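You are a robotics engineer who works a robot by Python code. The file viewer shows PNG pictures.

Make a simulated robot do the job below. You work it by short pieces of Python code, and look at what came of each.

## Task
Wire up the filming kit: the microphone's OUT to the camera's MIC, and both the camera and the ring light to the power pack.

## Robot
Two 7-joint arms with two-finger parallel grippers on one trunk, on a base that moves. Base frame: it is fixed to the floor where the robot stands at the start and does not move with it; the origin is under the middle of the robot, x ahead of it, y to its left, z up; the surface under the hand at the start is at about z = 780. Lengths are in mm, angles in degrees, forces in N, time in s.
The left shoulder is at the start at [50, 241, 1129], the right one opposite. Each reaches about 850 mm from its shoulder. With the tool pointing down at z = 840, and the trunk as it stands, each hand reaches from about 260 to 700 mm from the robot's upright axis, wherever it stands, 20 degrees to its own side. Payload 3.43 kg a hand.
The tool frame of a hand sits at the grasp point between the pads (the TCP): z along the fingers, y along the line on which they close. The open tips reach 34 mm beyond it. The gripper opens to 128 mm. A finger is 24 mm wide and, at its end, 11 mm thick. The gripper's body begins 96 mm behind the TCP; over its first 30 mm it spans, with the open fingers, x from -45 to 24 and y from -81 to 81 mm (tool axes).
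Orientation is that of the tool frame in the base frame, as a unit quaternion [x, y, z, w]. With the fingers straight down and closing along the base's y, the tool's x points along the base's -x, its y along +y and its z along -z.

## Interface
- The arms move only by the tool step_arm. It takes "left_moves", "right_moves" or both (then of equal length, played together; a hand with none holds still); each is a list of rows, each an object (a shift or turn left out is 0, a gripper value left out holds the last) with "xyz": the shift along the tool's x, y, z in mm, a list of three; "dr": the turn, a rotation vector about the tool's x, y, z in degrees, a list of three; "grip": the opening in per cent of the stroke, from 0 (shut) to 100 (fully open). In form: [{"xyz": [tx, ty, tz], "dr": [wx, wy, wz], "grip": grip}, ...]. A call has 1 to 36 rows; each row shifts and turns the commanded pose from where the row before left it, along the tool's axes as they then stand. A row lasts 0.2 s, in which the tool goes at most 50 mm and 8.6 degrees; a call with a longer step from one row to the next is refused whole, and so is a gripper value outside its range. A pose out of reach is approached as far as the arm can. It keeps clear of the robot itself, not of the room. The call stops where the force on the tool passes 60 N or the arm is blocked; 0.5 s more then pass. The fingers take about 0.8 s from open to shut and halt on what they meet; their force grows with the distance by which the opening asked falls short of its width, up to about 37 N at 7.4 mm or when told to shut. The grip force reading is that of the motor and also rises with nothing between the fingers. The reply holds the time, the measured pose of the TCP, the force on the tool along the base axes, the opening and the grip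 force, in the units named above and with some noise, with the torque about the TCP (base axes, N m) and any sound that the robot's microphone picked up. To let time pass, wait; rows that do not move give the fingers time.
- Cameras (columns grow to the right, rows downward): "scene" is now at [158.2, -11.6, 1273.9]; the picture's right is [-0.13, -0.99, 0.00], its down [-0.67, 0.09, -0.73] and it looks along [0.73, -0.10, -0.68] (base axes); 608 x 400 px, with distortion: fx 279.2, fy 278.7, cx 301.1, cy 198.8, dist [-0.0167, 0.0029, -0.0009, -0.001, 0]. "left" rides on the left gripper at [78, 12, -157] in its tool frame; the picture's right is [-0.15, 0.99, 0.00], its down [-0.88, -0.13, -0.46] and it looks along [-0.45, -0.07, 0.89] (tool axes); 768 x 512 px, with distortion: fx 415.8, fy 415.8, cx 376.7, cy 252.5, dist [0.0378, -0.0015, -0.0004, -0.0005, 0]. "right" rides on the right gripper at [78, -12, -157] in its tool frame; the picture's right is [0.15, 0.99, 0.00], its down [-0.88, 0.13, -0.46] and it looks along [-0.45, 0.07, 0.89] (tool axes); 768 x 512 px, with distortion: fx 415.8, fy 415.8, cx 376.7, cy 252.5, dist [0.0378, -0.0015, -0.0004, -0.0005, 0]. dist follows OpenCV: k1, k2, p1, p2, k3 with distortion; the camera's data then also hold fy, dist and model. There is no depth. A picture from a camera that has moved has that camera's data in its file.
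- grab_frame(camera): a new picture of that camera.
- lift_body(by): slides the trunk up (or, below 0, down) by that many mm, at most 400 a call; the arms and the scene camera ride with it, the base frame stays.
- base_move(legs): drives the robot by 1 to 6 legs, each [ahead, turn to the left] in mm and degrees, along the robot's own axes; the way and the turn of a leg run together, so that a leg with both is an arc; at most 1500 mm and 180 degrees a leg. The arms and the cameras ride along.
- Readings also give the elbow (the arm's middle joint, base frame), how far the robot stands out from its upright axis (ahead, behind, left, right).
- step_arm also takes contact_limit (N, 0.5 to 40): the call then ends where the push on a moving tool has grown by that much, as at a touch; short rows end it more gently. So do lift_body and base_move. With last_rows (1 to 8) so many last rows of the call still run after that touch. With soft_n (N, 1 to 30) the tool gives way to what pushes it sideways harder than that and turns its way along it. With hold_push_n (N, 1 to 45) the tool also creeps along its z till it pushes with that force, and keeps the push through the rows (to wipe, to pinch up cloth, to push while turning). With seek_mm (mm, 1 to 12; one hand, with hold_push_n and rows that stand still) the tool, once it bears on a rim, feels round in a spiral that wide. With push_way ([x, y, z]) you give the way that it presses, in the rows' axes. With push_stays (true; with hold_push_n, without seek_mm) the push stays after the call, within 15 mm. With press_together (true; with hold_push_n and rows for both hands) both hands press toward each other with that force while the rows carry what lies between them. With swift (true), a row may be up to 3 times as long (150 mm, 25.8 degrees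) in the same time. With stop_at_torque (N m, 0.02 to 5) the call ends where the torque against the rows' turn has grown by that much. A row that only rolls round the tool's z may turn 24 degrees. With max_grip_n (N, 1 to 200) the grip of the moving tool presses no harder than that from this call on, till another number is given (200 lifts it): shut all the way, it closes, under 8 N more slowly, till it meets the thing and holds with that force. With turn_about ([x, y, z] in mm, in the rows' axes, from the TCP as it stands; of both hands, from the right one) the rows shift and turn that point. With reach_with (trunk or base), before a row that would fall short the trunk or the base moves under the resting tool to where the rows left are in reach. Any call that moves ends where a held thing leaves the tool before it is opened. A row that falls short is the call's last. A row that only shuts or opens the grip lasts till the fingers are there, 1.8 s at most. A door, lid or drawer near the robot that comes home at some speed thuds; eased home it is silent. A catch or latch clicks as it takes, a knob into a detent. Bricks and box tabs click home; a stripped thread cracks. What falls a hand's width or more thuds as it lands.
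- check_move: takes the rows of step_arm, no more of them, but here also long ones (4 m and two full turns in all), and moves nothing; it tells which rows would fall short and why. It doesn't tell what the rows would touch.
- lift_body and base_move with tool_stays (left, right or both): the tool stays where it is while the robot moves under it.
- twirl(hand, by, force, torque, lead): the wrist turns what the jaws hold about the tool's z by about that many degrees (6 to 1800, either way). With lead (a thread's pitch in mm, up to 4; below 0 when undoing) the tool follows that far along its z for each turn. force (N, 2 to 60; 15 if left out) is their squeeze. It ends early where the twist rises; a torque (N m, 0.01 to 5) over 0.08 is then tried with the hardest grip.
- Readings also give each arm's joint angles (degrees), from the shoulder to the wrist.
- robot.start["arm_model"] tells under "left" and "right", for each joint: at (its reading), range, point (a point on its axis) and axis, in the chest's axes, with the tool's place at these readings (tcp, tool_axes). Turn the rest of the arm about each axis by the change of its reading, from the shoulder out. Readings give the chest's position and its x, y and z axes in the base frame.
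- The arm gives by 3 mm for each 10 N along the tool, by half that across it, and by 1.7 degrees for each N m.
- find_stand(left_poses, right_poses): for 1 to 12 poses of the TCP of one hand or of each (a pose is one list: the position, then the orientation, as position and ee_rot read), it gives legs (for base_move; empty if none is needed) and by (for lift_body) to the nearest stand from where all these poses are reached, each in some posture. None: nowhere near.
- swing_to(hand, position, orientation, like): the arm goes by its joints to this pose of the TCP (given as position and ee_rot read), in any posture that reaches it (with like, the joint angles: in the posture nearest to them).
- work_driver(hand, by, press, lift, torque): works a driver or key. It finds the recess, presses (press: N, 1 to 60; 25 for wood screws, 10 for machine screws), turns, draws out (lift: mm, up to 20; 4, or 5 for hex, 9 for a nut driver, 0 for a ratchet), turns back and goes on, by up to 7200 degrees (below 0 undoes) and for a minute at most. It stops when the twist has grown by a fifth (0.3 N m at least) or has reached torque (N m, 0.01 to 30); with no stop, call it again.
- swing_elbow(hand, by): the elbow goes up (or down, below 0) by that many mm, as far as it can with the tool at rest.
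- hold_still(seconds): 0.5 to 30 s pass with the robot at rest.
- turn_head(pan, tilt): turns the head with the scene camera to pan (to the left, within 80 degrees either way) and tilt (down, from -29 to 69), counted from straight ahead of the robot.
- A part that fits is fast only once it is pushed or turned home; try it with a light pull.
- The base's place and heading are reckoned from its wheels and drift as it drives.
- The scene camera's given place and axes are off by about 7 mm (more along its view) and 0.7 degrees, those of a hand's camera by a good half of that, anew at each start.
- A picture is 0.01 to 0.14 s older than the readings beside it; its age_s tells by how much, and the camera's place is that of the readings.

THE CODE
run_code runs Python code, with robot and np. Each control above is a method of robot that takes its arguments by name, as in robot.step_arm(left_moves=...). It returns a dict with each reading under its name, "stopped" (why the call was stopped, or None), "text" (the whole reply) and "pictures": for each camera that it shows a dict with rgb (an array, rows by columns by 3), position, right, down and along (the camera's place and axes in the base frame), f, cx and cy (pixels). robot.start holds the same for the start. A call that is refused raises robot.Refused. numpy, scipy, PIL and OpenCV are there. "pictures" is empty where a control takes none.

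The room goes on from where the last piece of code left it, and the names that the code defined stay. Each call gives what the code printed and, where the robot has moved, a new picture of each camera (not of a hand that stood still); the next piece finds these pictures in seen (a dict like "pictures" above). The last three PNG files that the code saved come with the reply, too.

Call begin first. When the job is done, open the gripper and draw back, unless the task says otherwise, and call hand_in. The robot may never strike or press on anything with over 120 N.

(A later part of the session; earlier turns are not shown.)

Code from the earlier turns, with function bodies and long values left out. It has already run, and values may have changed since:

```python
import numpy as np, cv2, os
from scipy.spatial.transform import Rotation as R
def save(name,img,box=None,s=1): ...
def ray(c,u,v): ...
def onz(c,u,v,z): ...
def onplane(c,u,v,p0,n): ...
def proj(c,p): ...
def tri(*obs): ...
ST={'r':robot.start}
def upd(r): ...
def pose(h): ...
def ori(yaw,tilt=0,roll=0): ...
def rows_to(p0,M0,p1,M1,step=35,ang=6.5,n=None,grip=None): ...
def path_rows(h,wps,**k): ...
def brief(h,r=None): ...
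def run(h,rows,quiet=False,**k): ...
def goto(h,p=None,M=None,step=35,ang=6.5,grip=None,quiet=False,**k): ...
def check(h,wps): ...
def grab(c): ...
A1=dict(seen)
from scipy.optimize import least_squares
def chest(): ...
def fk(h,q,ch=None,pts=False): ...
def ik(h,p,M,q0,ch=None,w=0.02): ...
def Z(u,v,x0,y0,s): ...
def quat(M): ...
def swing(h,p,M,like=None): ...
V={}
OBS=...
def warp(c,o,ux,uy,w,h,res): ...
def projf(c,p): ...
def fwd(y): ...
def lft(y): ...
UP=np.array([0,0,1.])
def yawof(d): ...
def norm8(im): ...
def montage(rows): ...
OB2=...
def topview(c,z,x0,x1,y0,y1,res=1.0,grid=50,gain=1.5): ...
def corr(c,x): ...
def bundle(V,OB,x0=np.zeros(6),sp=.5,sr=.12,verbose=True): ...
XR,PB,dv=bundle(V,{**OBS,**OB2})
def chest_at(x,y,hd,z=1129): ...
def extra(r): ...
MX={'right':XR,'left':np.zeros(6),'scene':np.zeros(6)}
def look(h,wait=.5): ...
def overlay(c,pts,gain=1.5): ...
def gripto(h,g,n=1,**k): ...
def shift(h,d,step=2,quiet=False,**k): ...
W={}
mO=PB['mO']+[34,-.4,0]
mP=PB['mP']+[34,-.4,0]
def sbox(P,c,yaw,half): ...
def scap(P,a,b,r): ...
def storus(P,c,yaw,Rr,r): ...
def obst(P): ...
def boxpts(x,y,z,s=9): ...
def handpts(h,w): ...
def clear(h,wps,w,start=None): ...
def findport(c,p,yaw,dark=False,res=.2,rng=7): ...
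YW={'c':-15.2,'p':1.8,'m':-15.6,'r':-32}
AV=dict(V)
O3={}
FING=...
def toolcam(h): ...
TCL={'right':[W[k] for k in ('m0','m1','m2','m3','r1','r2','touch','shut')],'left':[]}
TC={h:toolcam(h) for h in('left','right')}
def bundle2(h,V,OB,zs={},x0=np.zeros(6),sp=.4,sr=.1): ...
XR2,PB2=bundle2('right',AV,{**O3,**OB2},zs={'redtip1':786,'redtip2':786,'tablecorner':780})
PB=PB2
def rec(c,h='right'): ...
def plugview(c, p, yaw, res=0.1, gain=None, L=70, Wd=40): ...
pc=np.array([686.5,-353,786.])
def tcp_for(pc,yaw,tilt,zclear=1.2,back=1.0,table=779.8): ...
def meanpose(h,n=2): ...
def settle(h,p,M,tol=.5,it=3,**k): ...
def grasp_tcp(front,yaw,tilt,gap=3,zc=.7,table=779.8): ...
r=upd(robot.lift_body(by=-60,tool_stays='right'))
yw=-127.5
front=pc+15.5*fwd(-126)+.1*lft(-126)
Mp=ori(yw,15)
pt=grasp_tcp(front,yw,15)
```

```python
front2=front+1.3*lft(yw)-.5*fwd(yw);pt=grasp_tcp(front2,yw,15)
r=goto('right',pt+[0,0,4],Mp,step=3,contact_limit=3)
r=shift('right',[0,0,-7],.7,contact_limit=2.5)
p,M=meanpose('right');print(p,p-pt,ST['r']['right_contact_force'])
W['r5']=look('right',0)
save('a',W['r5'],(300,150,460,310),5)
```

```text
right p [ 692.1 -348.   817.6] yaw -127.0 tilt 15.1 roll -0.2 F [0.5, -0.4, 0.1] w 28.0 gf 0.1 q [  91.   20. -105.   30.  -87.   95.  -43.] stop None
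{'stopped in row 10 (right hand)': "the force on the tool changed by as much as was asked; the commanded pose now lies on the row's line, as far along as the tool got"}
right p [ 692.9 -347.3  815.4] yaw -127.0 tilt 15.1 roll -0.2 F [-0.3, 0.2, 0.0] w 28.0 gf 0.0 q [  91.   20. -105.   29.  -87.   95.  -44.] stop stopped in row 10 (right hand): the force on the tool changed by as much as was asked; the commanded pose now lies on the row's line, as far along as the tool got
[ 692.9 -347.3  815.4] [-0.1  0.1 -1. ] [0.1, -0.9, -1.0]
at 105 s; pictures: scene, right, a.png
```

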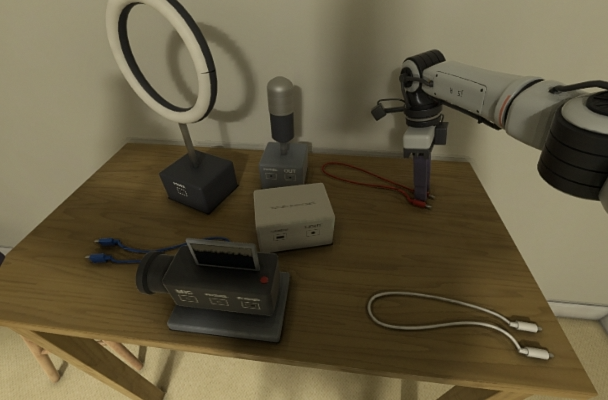

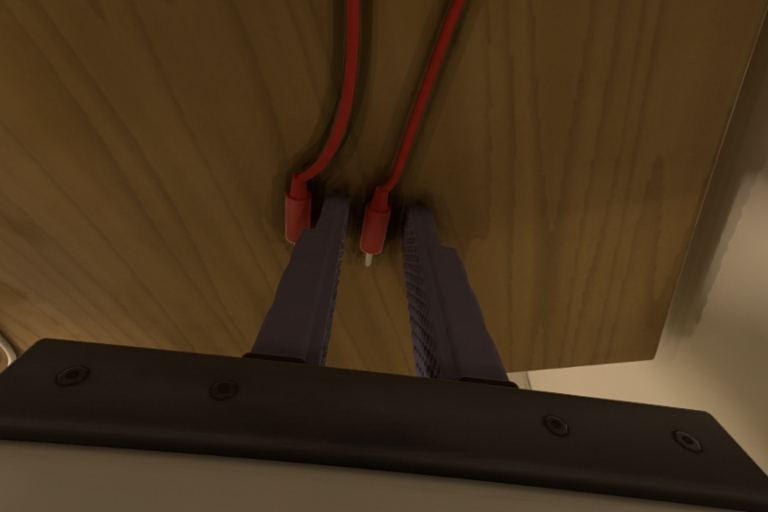

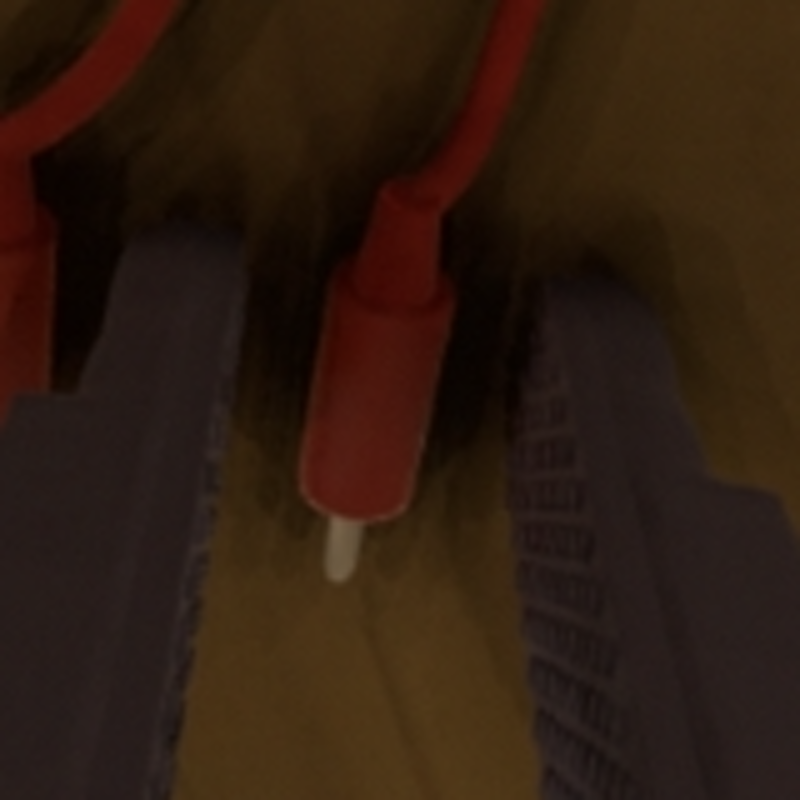

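```python
shift('right',[0,0,.6],1,quiet=True)
gripto('right',0,3,max_grip_n=200)
W['g1']=look('right')
shift('right',[0,0,40],6)
W['g2']=look('right')
def zoom(c,box,s): 
    x0,y0,x1,y1=box;return norm8(cv2.resize(np.asarray(c['rgb'])[y0:y1,x0:x1],None,fx=s,fy=s,interpolation=cv2.INTER_CUBIC))
save('a',montage([[zoom(W[k],(340,170,420,290),7) for k in('g1','g2')]]))
```

```text
{'left_mean force': [-0.03, 0.01, 0.05], 'right_mean force': [0.16, 0.19, 0.13]}
right p [ 692.1 -346.9  816.2] yaw -127.0 tilt 15.1 roll -0.1 F [0.0, 0.5, -0.5] w 10.5 gf 37.0 q [  91.   20. -105.   30.  -87.   95.  -43.] stop None
right p [ 691.8 -347.3  856.5] yaw -127.0 tilt 15.0 roll -0.0 F [0.5, 0.3, -1.1] w 10.5 gf 37.7 q [  95.   20. -104.   31.  -87.   98.  -44.] stop None
at 110 s; pictures: scene, right, a.png
```

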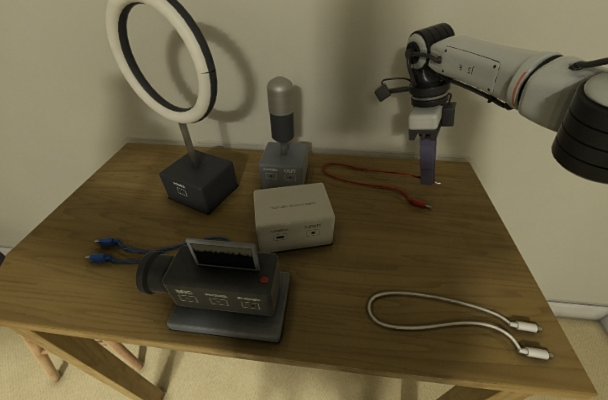

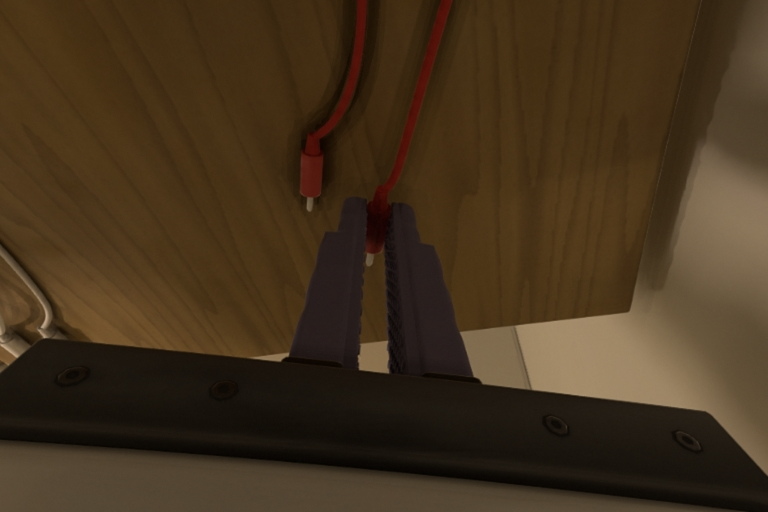

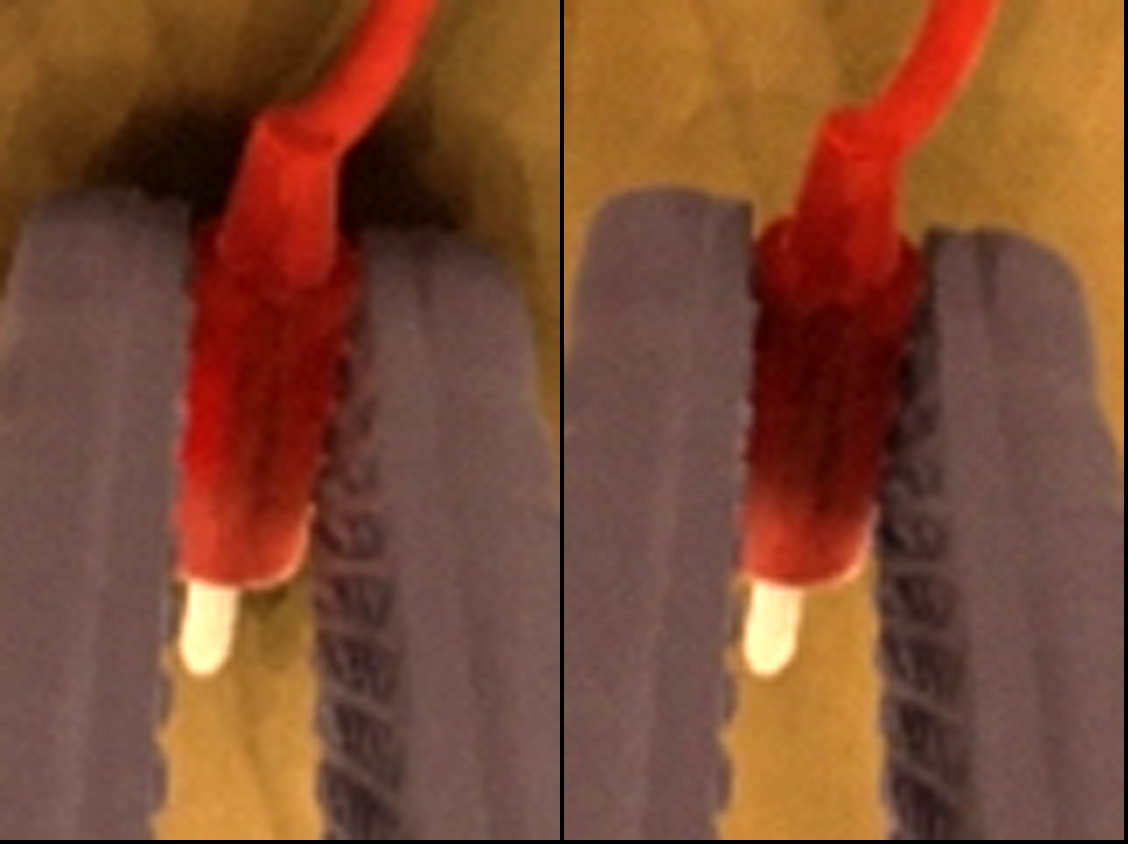

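```python
def tip_in_tool(h,uv,tilt,drop):
    # drop: how far the plug's axis lies below the TCP at that tilt
    tc=corr(TC[h],MX[h]);up=ori(0,tilt).T@UP
    return onplane(tc,uv[0],uv[1],-drop*up,up)
tt=tip_in_tool('right',(368.6,265.6),15,30.75);print(tt,ori(0,15)@tt)
def tcp_at(port,yaw,tilt,tt,dist,dz=0,dl=0):
    M=ori(yaw,tilt);return np.array(port)-dist*fwd(yaw)+dl*lft(yaw)+dz*UP-M@tt,M
port=PB['nO'];ym=-15.8
pp,Mi=tcp_at(port,ym,15,tt,6);pin,_=tcp_at(port,ym,15,tt,-13)
print(pp,pin)
wps=[([685,-300,900],ori(-100,15)),([675,-220,925],ori(-55,15)),(pp+[0,-70,60],Mi),(pp+[0,-15,50],Mi),(pp+[0,0,20],Mi),(pp,Mi),(pin,Mi)]
clear('right',wps,11);check('right',wps)
```

```text
[-27.6   0.2  39.2] [ 36.9   0.2 -30.8]
[702.2 -44.3 856.8] [720.5 -49.4 856.8]
clear: [(2.9, 'fing', 'mic', 6), (8.6, 'fing', 'pack', 5), (18.4, 'body', 'ring', 4), (28.8, 'body', 'mic', 6), (34.9, 'arm', 'ring', 6)]
every row is in reach
at 110 s; pictures: scene
```

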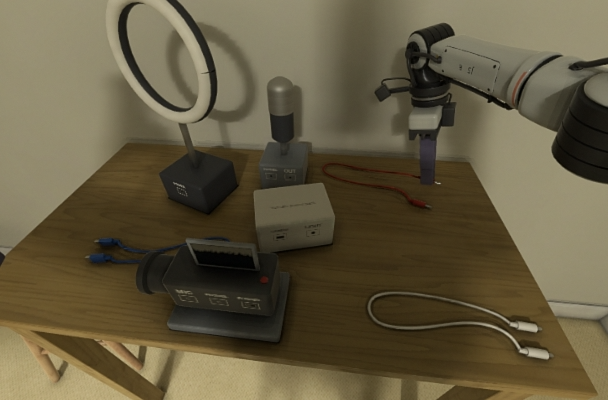

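```python
run('right',path_rows('right',wps[:3],step=20,ang=5))
W['c1']=look('right');Sx=look('scene',0)
goto('right',*wps[3],step=8,contact_limit=4)
W['c2']=look('right')
save('a',Sx,(200,60,480,260),4)
```

```text
right p [ 704.8 -114.7  917.3] yaw -15.9 tilt 14.8 roll 0.2 F [0.3, -0.4, 0.1] w 10.5 gf 37.5 q [ 102.   16.  -96.   65.  -92.   85. -116.] stop None
right p [703.2 -59.7 905.6] yaw -15.9 tilt 14.8 roll 0.1 F [1.3, 0.2, 0.9] w 10.5 gf 36.4 q [ 100.    8.  -97.   59.  -92.   85. -113.] stop None
at 119 s; pictures: scene, right, a.png
```

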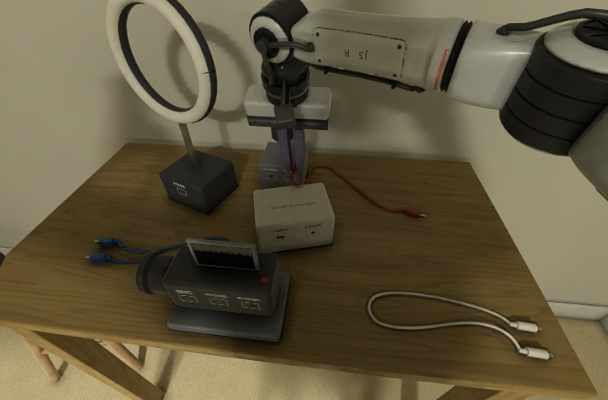

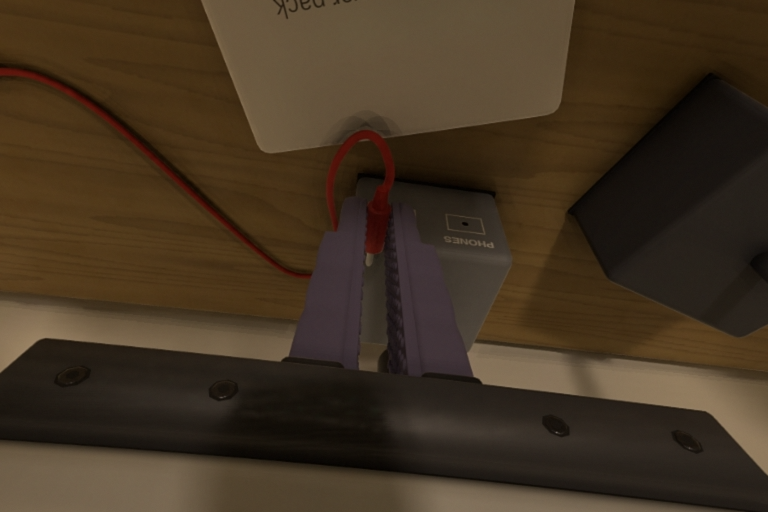

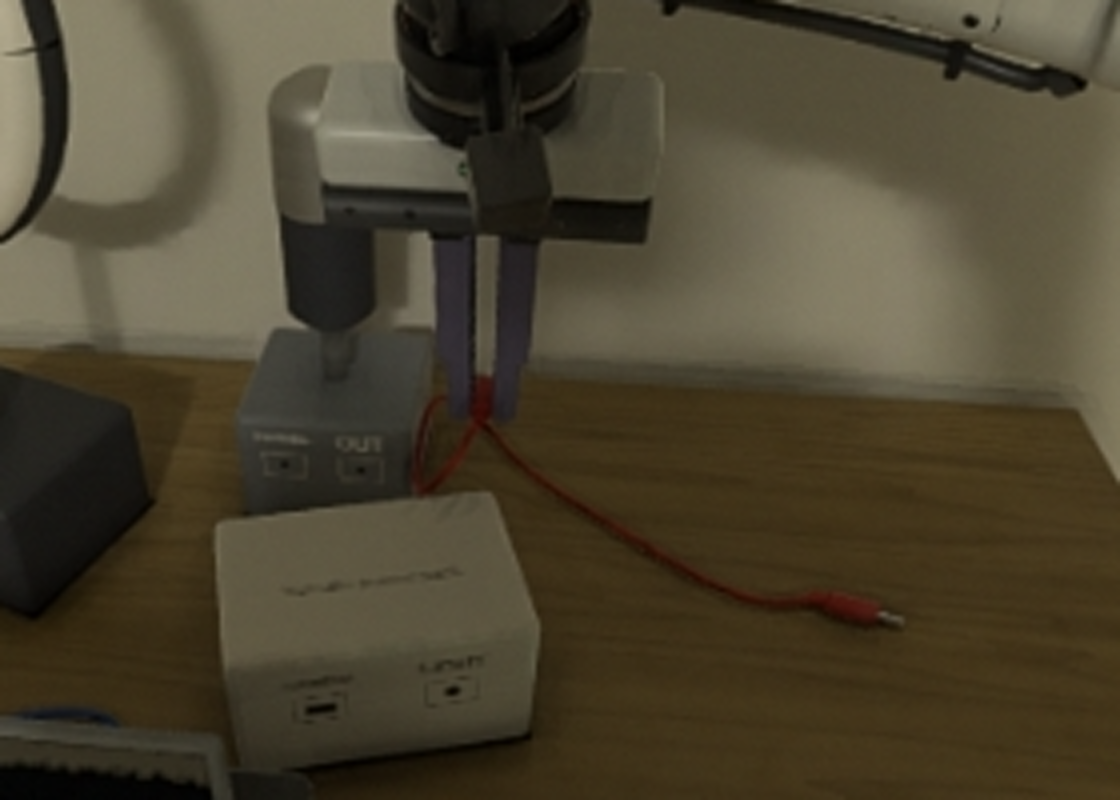

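```python
r=run('right',path_rows('right',wps[4:6],step=4),contact_limit=4)
p,M=meanpose('right');print(p-pp)
W['c3']=c=look('right',0)
uv,q,s=findport(c,PB['nP'],ym);print('PHONES seen off by',q-PB['nP'],s)
def mark(c,box,s,pts):
    im=zoom(c,box,s).copy()
    for p,col in pts:
        u,v=(projf(c,np.array(p,float))[0]-box[:2]+.5)*s-.5;cv2.drawMarker(im,(int(round(u)),int(round(v))),col,cv2.MARKER_CROSS,11,1)
    return im
tipw=p+M@tt;print('tip',tipw,'rel',(tipw-port)@fwd(ym),(tipw-port)@lft(ym),(tipw-port)[2])
save('a',mark(c,(330,200,490,320),7,[(port,(0,255,0)),(PB['nP'],(0,255,0)),(tipw,(255,0,0)),(tipw+6*fwd(ym),(0,100,255))]))
```

```text
right p [702.6 -45.2 858.6] yaw -16.0 tilt 14.8 roll 0.1 F [0.3, -0.3, 0.1] w 10.5 gf 37.3 q [  96.    6.  -98.   58.  -95.   81. -111.] stop None
[ 0.1 -0.7  1.8]
PHONES seen off by [ 0.6  2.1 -5.2] 0.5342246294021606
tip [737.8 -54.9 827.8] rel -5.764421127607023 -0.6917703566492603 1.7044646128897512
at 123 s; pictures: scene, right, a.png
```

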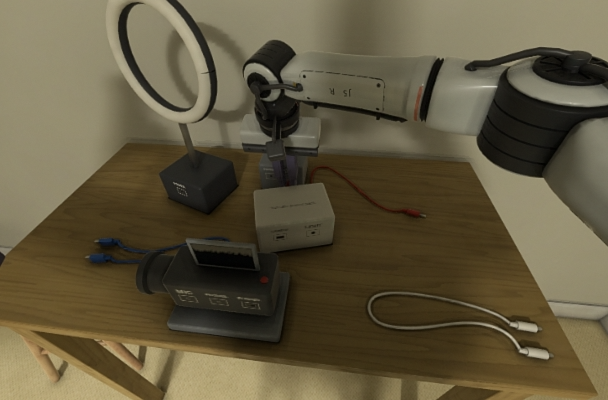

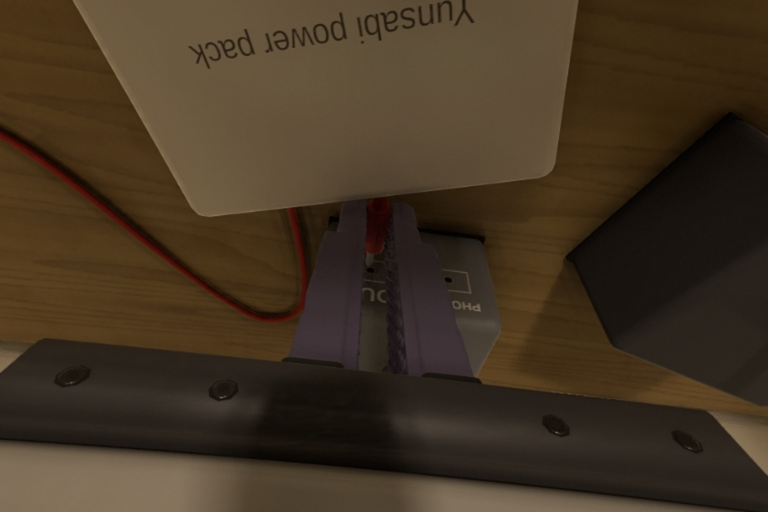

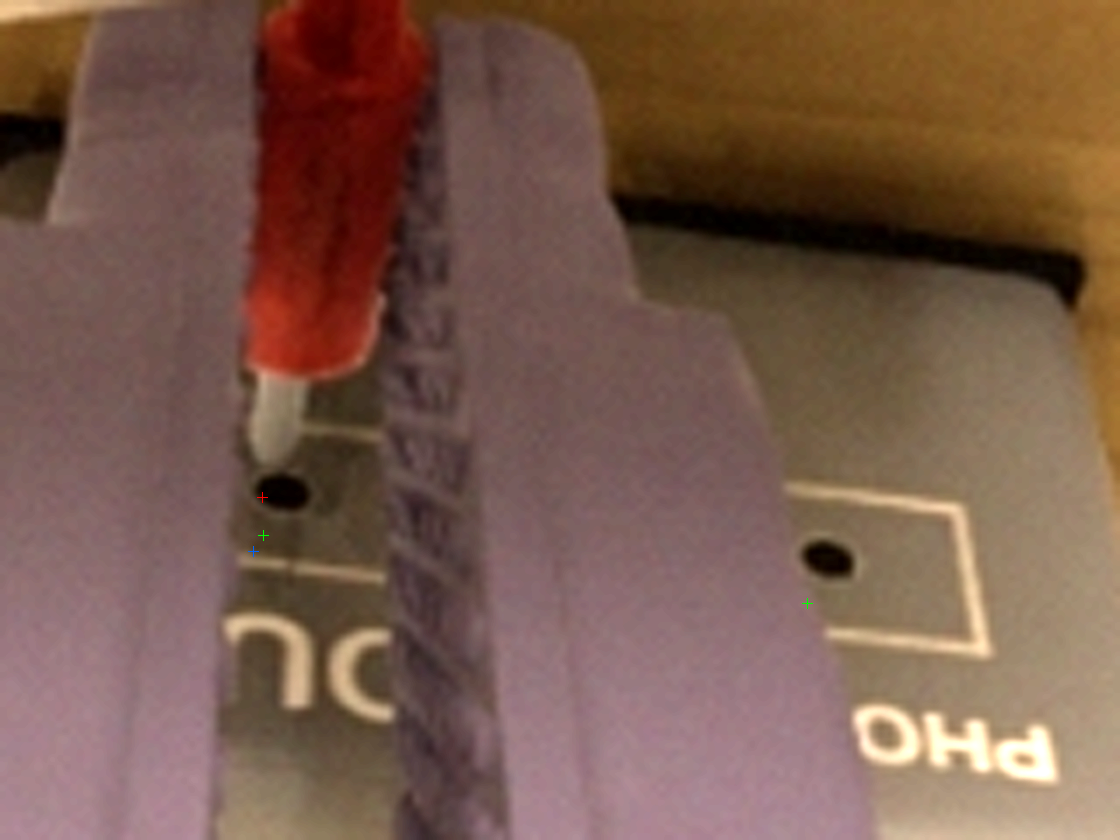

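```python
for k in ('m0','m1','m2','m3','r1','r2','touch','shut','r3','r4','r5','g1','g2','c1','c2','c3'):
    c=W[k]['raw'];p,M=W[k]['tcp']
    print(k,M.T@(c['position']-p),np.round(M.T@c['along'],4).tolist(),projf(W[k],p+M@tt)[0])
for i in range(4):
    r=robot.grab_frame(camera='right');c=r['pictures']['right']
    print([k for k in r] if i==0 else '',c['position'],np.round(c['along'],4).tolist(),r.get('right_position'),r.get('right_ee_rot'))
for i in range(3):
    r=robot.hold_still(seconds=.5);print(r['right_position'],r['right_ee_rot'],r['right_joint angles'])
```

```text
m0 [  76.8  -11.  -156.6] [-0.4513, 0.0681, 0.8898] [368.2 264. ]
m1 [  77.6  -11.6 -157.7] [-0.4478, 0.0634, 0.8919] [371.  266.3]
m2 [  76.6  -10.8 -157.3] [-0.4515, 0.0644, 0.8899] [369.4 263.1]
m3 [  76.9  -10.7 -156.7] [-0.451, 0.0675, 0.8901] [367.9 264. ]
r1 [  81.   -11.  -157.7] [-0.451, 0.0656, 0.8901] [368.3 269.9]
r2 [  78.2  -10.5 -157.9] [-0.4524, 0.0664, 0.8894] [367.7 264.4]
touch [  77.3  -10.5 -157.2] [-0.4533, 0.0656, 0.889] [368.4 263.3]
shut [  81.1  -11.5 -157.7] [-0.4518, 0.0688, 0.8894] [367.8 269.7]
r3 [  77.2  -12.7 -156.6] [-0.4521, 0.0658, 0.8895] [372.3 264.6]
r4 [  76.9  -11.3 -157.2] [-0.4502, 0.0683, 0.8903] [368.6 264.1]
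r5 [  76.8  -10.8 -157.4] [-0.4513, 0.068, 0.8898] [367.9 263.2]
g1 [  76.7  -10.6 -157.4] [-0.4503, 0.0668, 0.8904] [368.1 263.5]
g2 [  78.    -9.9 -157.3] [-0.4495, 0.0654, 0.8909] [366.9 266. ]
c1 [  77.5  -10.8 -157.1] [-0.4529, 0.0654, 0.8892] [368.9 264. ]
c2 [  76.7  -12.7 -156.9] [-0.4533, 0.0655, 0.8889] [372.7 263.1]
c3 [  80.   -10.7 -155. ] [-0.4511, 0.0676, 0.8898] [367.  270.5]
['stopped', 'text', 'taken', 'pictures'] [586.8 -23.4 988. ] [0.6574, -0.1159, -0.7445] None None
 [586.8 -23.4 988. ] [0.6574, -0.1159, -0.7445] None None
 [586.8 -23.4 988. ] [0.6574, -0.1159, -0.7445] None None
 [586.8 -23.4 988. ] [0.6574, -0.1159, -0.7445] None None
[702.4, -45.0, 858.7] [0.138, 0.982, -0.017, 0.128] [95.9, 5.8, -98.5, 58.3, -94.8, 80.9, -110.6]
[702.4, -45.0, 858.7] [0.138, 0.982, -0.017, 0.128] [95.9, 5.8, -98.5, 58.3, -94.8, 80.9, -110.6]
[702.4, -45.0, 858.7] [0.138, 0.982, -0.017, 0.128] [95.9, 5.8, -98.5, 58.3, -94.8, 80.9, -110.6]
at 124 s; pictures: scene
```

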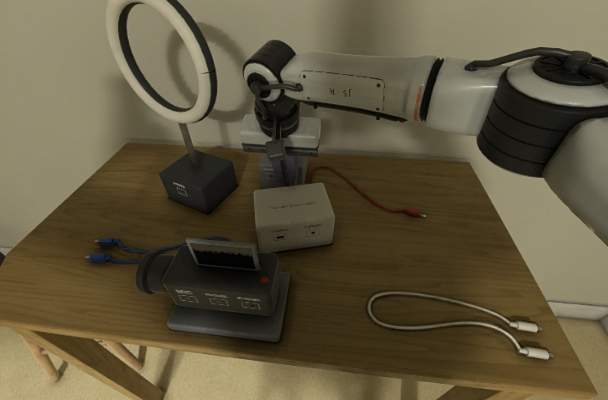

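```python
def fromtcp(c,h):
    p,M=c['tcp'];tc=corr(TC[h],MX[h]);d=dict(c)
    d['position']=p+M@tc['position']
    for k in('right','down','along'): d[k]=M@tc[k]
    return d
def look(h,wait=.5):
    if wait: upd(robot.hold_still(seconds=wait))
    c=grab(h);c['raw']=dict(c)
    if h=='scene': return c
    c['tcp']=pose(h);return fromtcp(c,h)
for k in list(W):
    if 'tcp' in W[k]: W[k]=fromtcp(W[k],'right')
def blob(c,uv,r=4,dark=True):
    g=np.asarray(c['rgb']).astype(float).sum(2);u,v=uv
    for it in range(3):
        U,Vv=np.meshgrid(np.arange(int(round(u))-r,int(round(u))+r+1),np.arange(int(round(v))-r,int(round(v))+r+1))
        a=g[Vv,U];a=-a if dark else a;w=np.clip(a-(np.median(a)*.5+a.max()*.5),0,None)
        u,v=(w*U).sum()/w.sum(),(w*Vv).sum()/w.sum()
    return np.array([u,v])
for nm in('nO','nP'):
    obs=[]
    for v in ('m0','m1','m2','m3','c1','c2','c3'):
        if nm=='nO' and v=='c2': continue
        uv=blob(W[v],projf(W[v],PB[nm])[0],5 if v in('m0','m1') else 4)
        if v=='c3' and nm=='nO': uv=np.array([369.9,269.9])
        obs.append((W[v],*uv));print(v,uv-projf(W[v],PB[nm])[0],end=' ')
    print('\n',nm,tri(*obs),PB[nm])
```

```text
m0 [ 0.7 -0.5] m1 [0.8 0.7] m2 [ 0.5 -2. ] m3 [-0.5 -2.7] c1 [ 1.2 -2.2] c3 [ 1.2 -1.2] 
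 nO (array([742. , -55.3, 826.6]), [0.3, 1.0, 0.2, 1.4, 0.4, 0.4]) [743.5 -55.8 826.1]
m0 [ 2.8 -3.8] m1 [1.  0.5] m2 [ 0.9 -2.1] m3 [ 0.1 -2.4] c1 [ 1.7 -2.3] c2 [ 1.9 -1.7] c3 [ 1.8 -1.2] 
 nP (array([754.2, -13.3, 825.9]), [0.6, 1.2, 0.2, 1.1, 0.4, 0.5, 0.4]) [755.3 -14.1 826.1]
at 124 s; pictures: none, as the robot has not moved
```

```python
port=np.array([742.3,-55.2,826.3])
def rel(h,tt,port,yaw,pr=True):
    p,M=pose(h);d=p+M@tt-port;o=np.array([d@fwd(yaw),d@lft(yaw),d[2]]);F=np.array(ST['r'][h+'_contact_force'])
    if pr: print('tip rel port (in,left,up)',o,'F',np.array([F@fwd(yaw),F@lft(yaw),F[2]]),'T',ST['r'][h+'_torque'])
    return o
def nudge(h,yaw,din=0,dl=0,dz=0,step=1,**k):
    return shift(h,din*fwd(yaw)+dl*lft(yaw)+dz*UP,step,quiet=True,**k)
q=onplane(W['c3'],369.9,269.9,port,fwd(ym));print(q,q-port)
o=rel('right',tt,q,ym)
nudge('right',ym,1.5,-o[1],-o[2],contact_limit=4);meanpose('right',1);rel('right',tt,q,ym)
W['c4']=c=look('right',0);p,M=c['tcp']
save('a',mark(c,(340,230,420,310),10,[(q,(0,255,0)),(p+M@tt,(255,0,0))]))
```

```text
[742.4 -54.9 826.4] [0.1 0.3 0.1]
tip rel port (in,left,up) [-4.5 -1.2  1.4] F [ 0.2  0.2 -0.3] T [0.01, 0.03, -0.01]
tip rel port (in,left,up) [-3.1 -0.4 -2.6] F [ 0.4  0.2 -0.2] T [-0.02, -0.01, -0.02]
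at 126 s; pictures: scene, a.png
```

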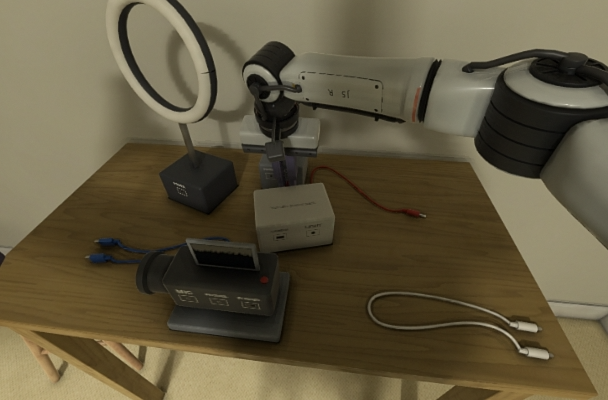

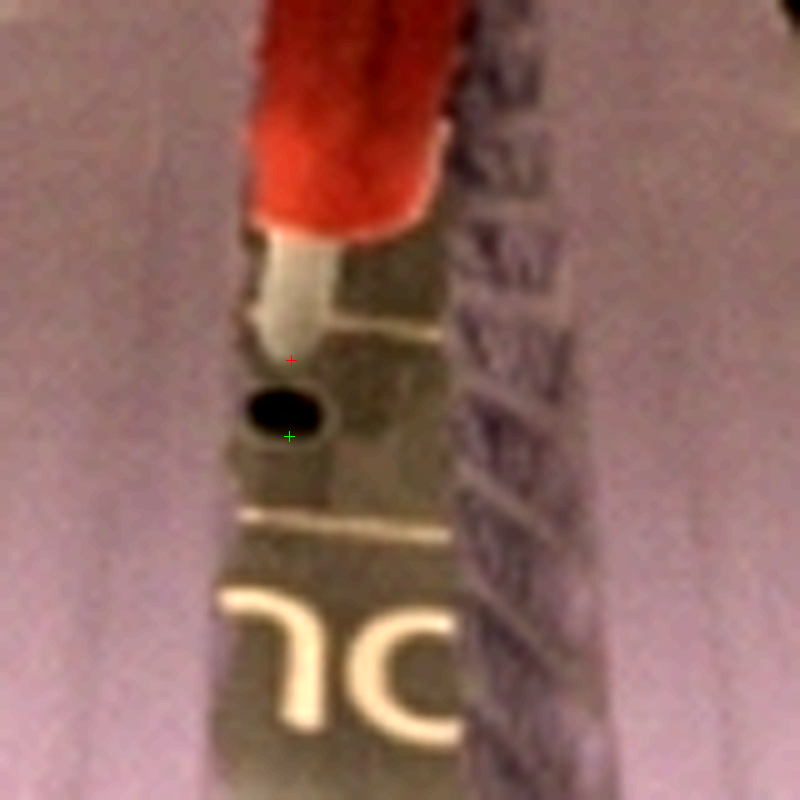

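```python
nudge('right',ym,0,0,.5)
r=nudge('right',ym,9,step=.6,contact_limit=3.5);print(r['stopped'])
meanpose('right',1);rel('right',tt,q,ym)
W['c5']=c=look('right',0);p,M=c['tcp']
save('a',mark(c,(340,230,420,310),10,[(q,(0,255,0)),(p+M@tt,(255,0,0))]))
```

```text
None
tip rel port (in,left,up) [ 3.5  0.7 -2. ] F [-2.1  1.   0.7] T [0.0, 0.01, -0.03]
at 130 s; pictures: scene, right, a.png
```

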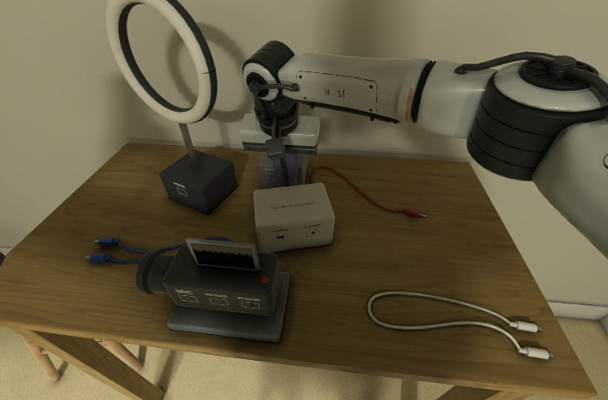

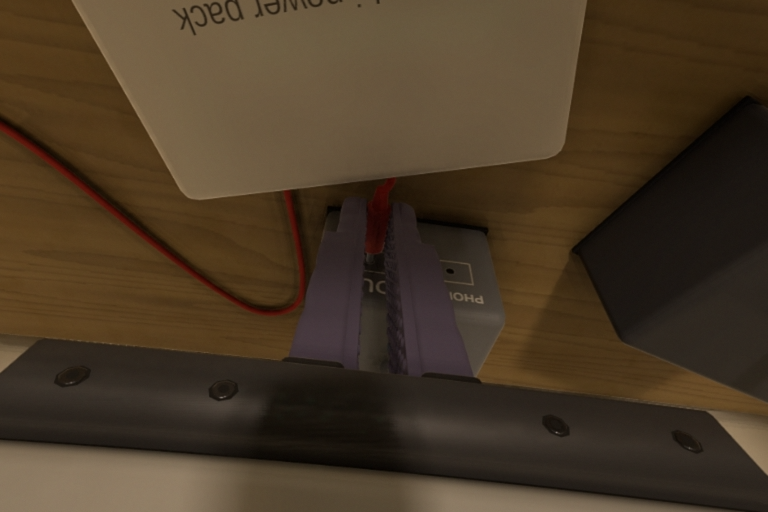

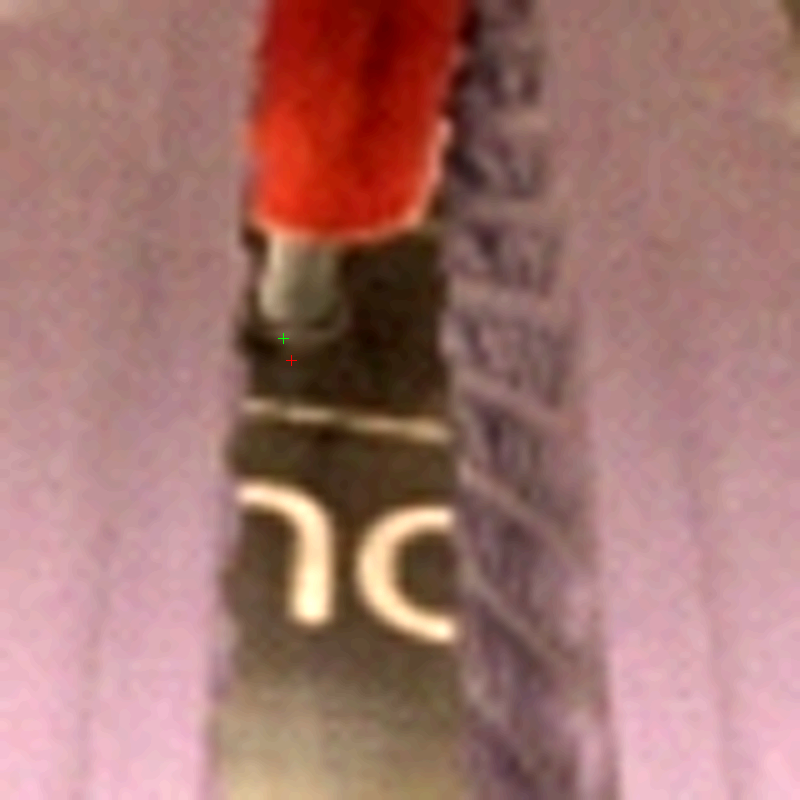

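```python
def snd(r):
    for l in r['text'].split('\n'):
        if any(w in l.lower() for w in('sound','click','thud','heard','snap')): print('>>',l)
for i in range(6):
    r=nudge('right',ym,2,step=.5,contact_limit=7);snd(r);o=rel('right',tt,q,ym)
    if r['stopped'] or np.linalg.norm(r['right_contact_force'])>8: break
W['c6']=c=look('right');p,M=c['tcp'];rel('right',tt,q,ym)
save('a',mark(c,(340,210,480,310),8,[(q,(0,255,0)),(p+M@tt,(255,0,0)),(np.array([754.2,-13.3,825.9]),(0,255,0))]))
```

```text
tip rel port (in,left,up) [ 5.1  1.5 -1.6] F [-3.2  1.3  0. ] T [0.08, 0.06, 0.05]
tip rel port (in,left,up) [ 9.4  0.1 -2.4] F [-3.2  1.1  0.7] T [0.05, 0.05, 0.02]
tip rel port (in,left,up) [ 9.8 -0.3 -1.9] F [-3.6  1.1  0.7] T [0.07, 0.09, 0.06]
tip rel port (in,left,up) [11.3 -0.5 -1.7] F [-6.4 -0.6  1.1] T [0.03, 0.17, 0.01]
tip rel port (in,left,up) [11.2 -0.  -2.3] F [-7.8 -1.3  1.4] T [0.04, 0.23, -0.04]
tip rel port (in,left,up) [11.2 -0.  -2.3] F [-9.4 -0.5  1.9] T [0.01, 0.21, -0.06]
at 135 s; pictures: scene, right, a.png
```

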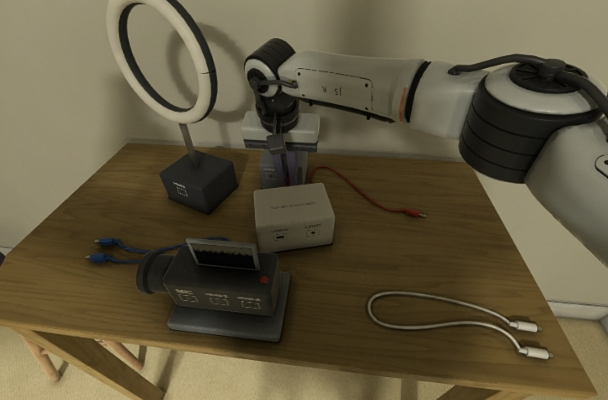

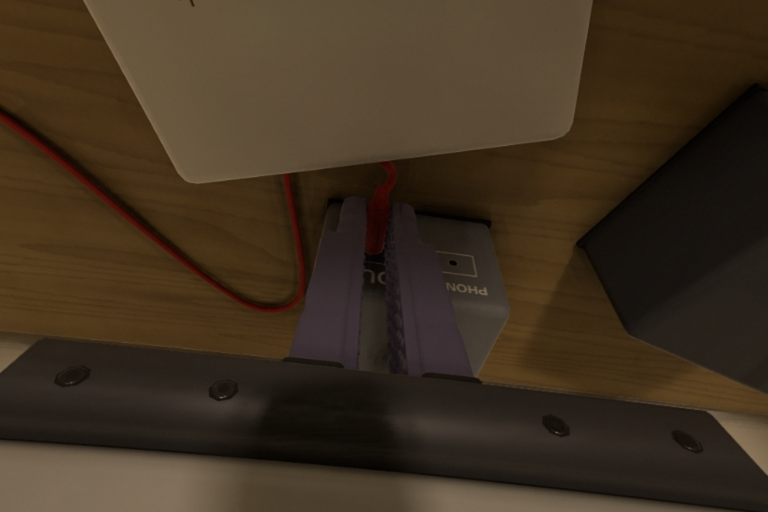

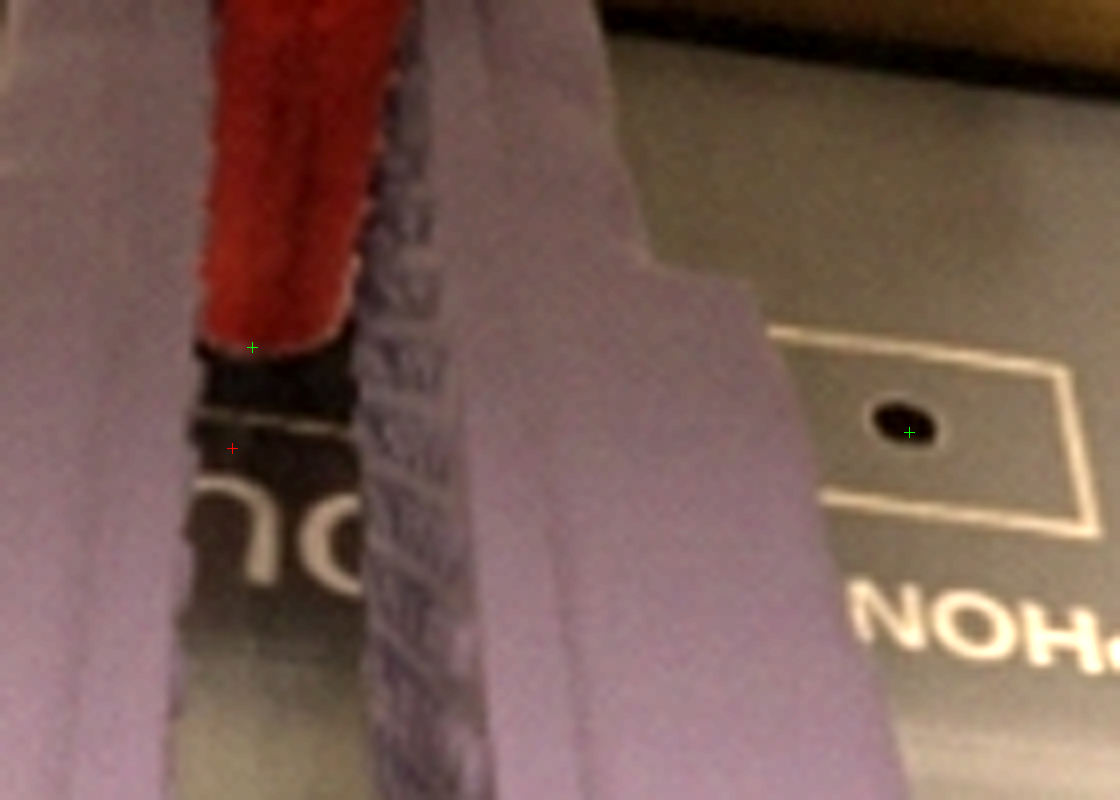

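```python
ims=[zoom(W['c6'],(350,235,400,290),7)]
for i in range(3):
    r=nudge('right',ym,1.5,step=.5);snd(r);o=rel('right',tt,q,ym)
    c=look('right');ims.append(zoom(c,(350,235,400,290),7))
    if r['stopped'] or np.linalg.norm(r['right_contact_force'])>20: break
W['c7']=c
save('a',montage([ims]))
```

```text
tip rel port (in,left,up) [11.  -0.8 -1.4] F [-8.6 -0.7 -0.4] T [0.09, 0.24, 0.0]
tip rel port (in,left,up) [13.8 -0.1 -1.5] F [-10.5  -1.7   1.2] T [0.04, 0.24, -0.08]
tip rel port (in,left,up) [15.7  0.1 -2.3] F [-9.2 -0.5 -1.1] T [0.07, 0.27, 0.0]
at 139 s; pictures: scene, right, a.png
```

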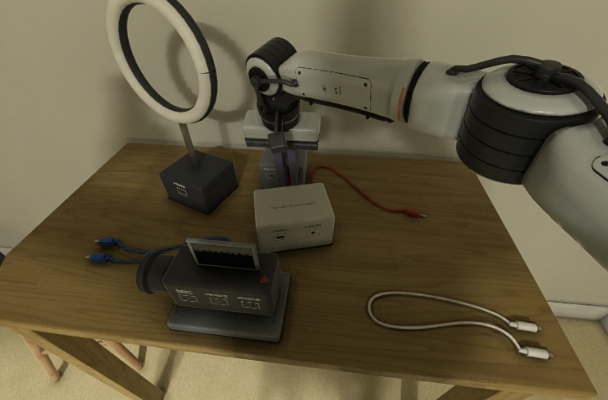

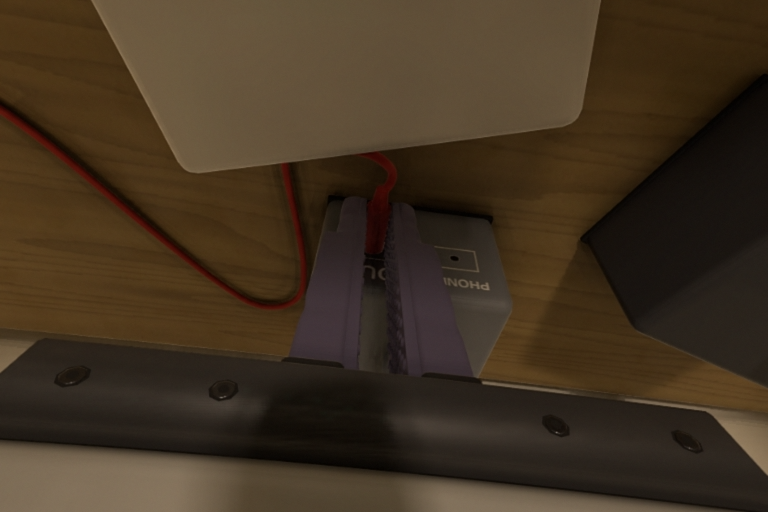

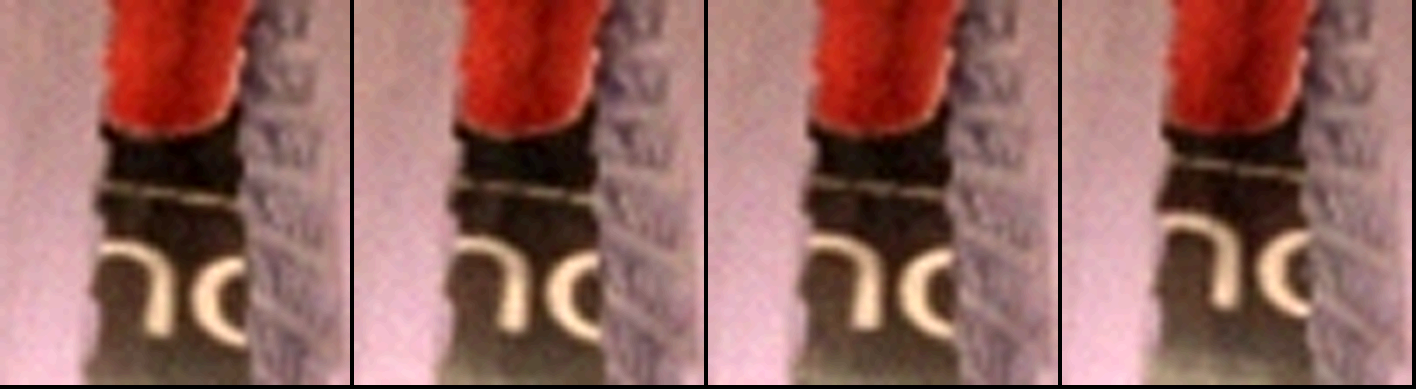

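```python
print(r['text'][-600:])
ims=[zoom(W['c7'],(350,235,400,290),7)]
for i in range(2):
    r=nudge('right',ym,1.5,step=.5);snd(r);o=rel('right',tt,q,ym)
    c=look('right');ims.append(zoom(c,(350,235,400,290),7))
W['c8']=c
save('a',montage([ims]))
for k in('c5','c6','c7','c8'):
    uv=blob(W[k],{'c5':(450,271),'c6':(453,263)}.get(k,(454,258)));print(k,uv,onz(W[k],*uv,826))
```

```text
ht_ee_rot: [0.135, 0.983, -0.021, 0.122]
right_contact_force: [-9.0, 2.0, -1.1]
right_torque: [0.07, 0.27, 0.0]
right_grip_width: 10.5
right_grip_force: 36.8
right_joint angles: [94.8, 2.2, -98.2, 48.4, -93.9, 80.9, -117.3]
right_elbow: [442.4, -231.3, 1093.8]
right joints allow a turn about the tool's z of: [290.0, -50.0]
trunk travel left (down, up): [-244.0, 157.0]
robot x, y, heading: [84.2, -0.0, 0.2]
stands out: [661.0, 280.0, 594.0, 301.0]
chest position: [83.0, 0.7, 1073.4]
chest axes: [[1.0, 0.0011, 0.0008], [-0.0011, 1.0, -0.0001], [-0.0008, 0.0001, 1.0]]
head pan, tilt: [-7.5, 42.9]
{'heard': 'snap'}
>> heard: snap
tip rel port (in,left,up) [16.6 -0.  -3.1] F [-8.4  0.1  0.9] T [0.05, 0.21, -0.01]
tip rel port (in,left,up) [17.7 -0.5 -3. ] F [-10.1  -2.    1. ] T [-0.01, 0.19, 0.04]
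c5 [449.6 270.7] [752.2 -12.4 826. ]
c6 [452.6 262.5] [753.3 -13.6 826. ]
c7 [454.  257.9] [754.8 -14.1 826. ]
c8 [454.9 255.2] [753.8 -14.6 826. ]
at 142 s; pictures: scene, a.png
```

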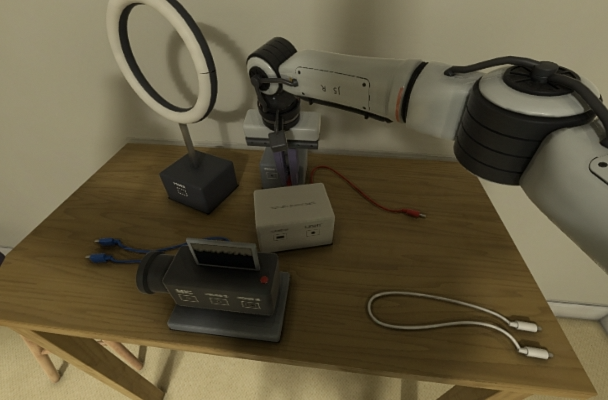

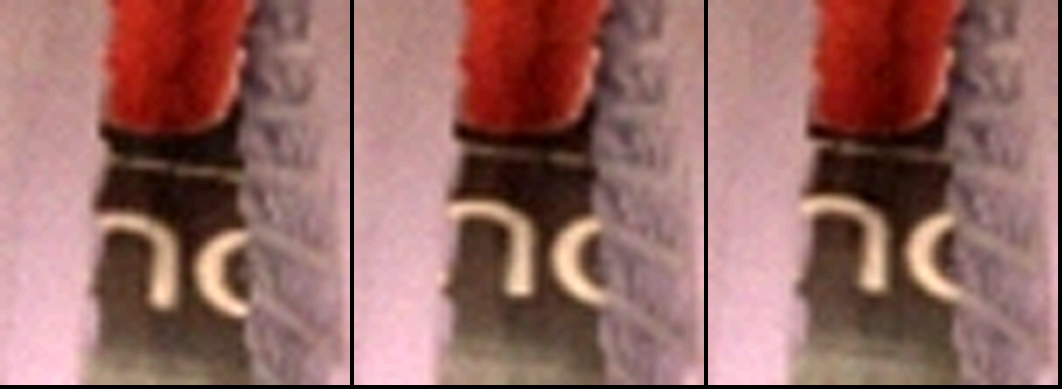

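```python
def Fin(h,yaw):
    r=upd(robot.hold_still(seconds=.5));return float(np.array(r[h+'_contact_force'])@fwd(yaw))
def lightpull(h,yaw,target=2.5,nmax=14):
    fs=[]
    for i in range(nmax):
        r=nudge(h,yaw,-.5);snd(r);f=Fin(h,yaw);fs.append(round(f,1))
        if f>target: break
    print('pull forces',fs);return fs
lightpull('right',ym)
c=look('right',0);save('a',montage([[zoom(W['c8'],(350,235,400,290),7),zoom(c,(350,235,400,290),7)]]))
```

```text
pull forces [-11.0, -9.5, -9.1, -6.3, -4.4, -3.8, -2.6, -2.9, -1.0, -0.4, 1.2, 1.2, 3.5]
at 153 s; pictures: scene, a.png
```

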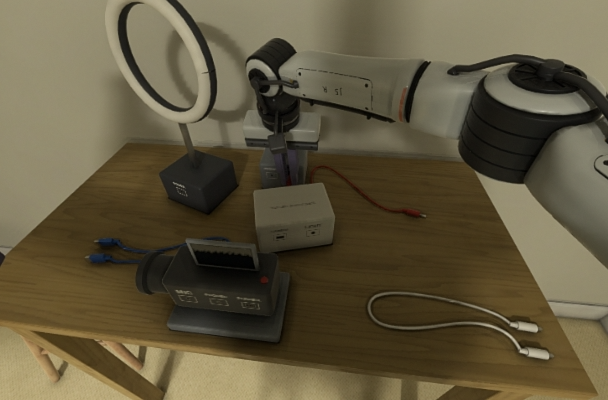

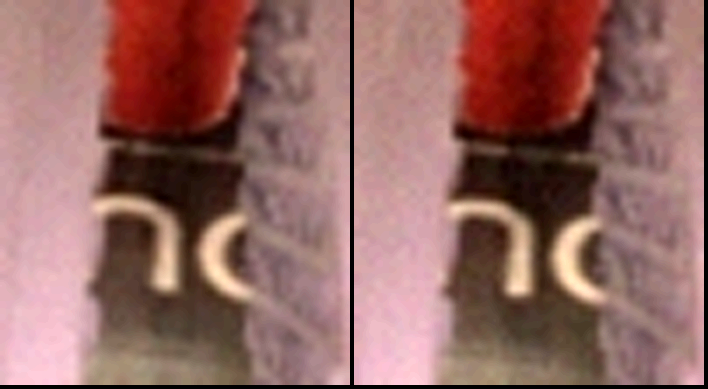

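```python
nudge('right',ym,3,step=.5);print(Fin('right',ym))
gripto('right',22,1)
p,M=pose('right')
wps=[(p-25*M[:,2],M),(p-25*M[:,2]+[0,-15,25],M),([700,-130,930],ori(-16,15))]
clear('right',wps,28)
run('right',path_rows('right',wps[:2],step=5),contact_limit=4)
W['d1']=look('right')
run('right',path_rows('right',wps[2:],step=15))
W['d2']=look('right')
save('a',zoom(W['d2'],(330,130,600,310),4))
```

```text
-4.645874393644627
{'left_mean force': [-0.06, -0.2, 0.1], 'right_mean force': [-0.26, -0.31, -0.09]}
right p [724.2 -50.2 854.6] yaw -15.8 tilt 14.4 roll -0.4 F [0.1, 0.7, 0.0] w 28.5 gf 0.1 q [  95.    2.  -98.   48.  -94.   81. -118.] stop None
clear: [(2.6, 'fing', 'mic', 0), (17.2, 'body', 'ring', 0), (26.0, 'fing', 'pack', 0), (26.6, 'body', 'mic', 1), (36.1, 'arm', 'ring', 0)]
right p [718.3 -64.4 905.2] yaw -15.9 tilt 15.1 roll -0.3 F [-0.6, -0.3, -0.2] w 28.5 gf 0.1 q [ 100.    5.  -96.   52.  -93.   85. -117.] stop None
right p [ 701.3 -128.5  929.5] yaw -15.8 tilt 15.1 roll 0.1 F [-0.3, 1.1, 0.0] w 28.5 gf 0.0 q [ 103.   19.  -96.   67.  -92.   87. -116.] stop None
at 161 s; pictures: scene, right, a.png
```

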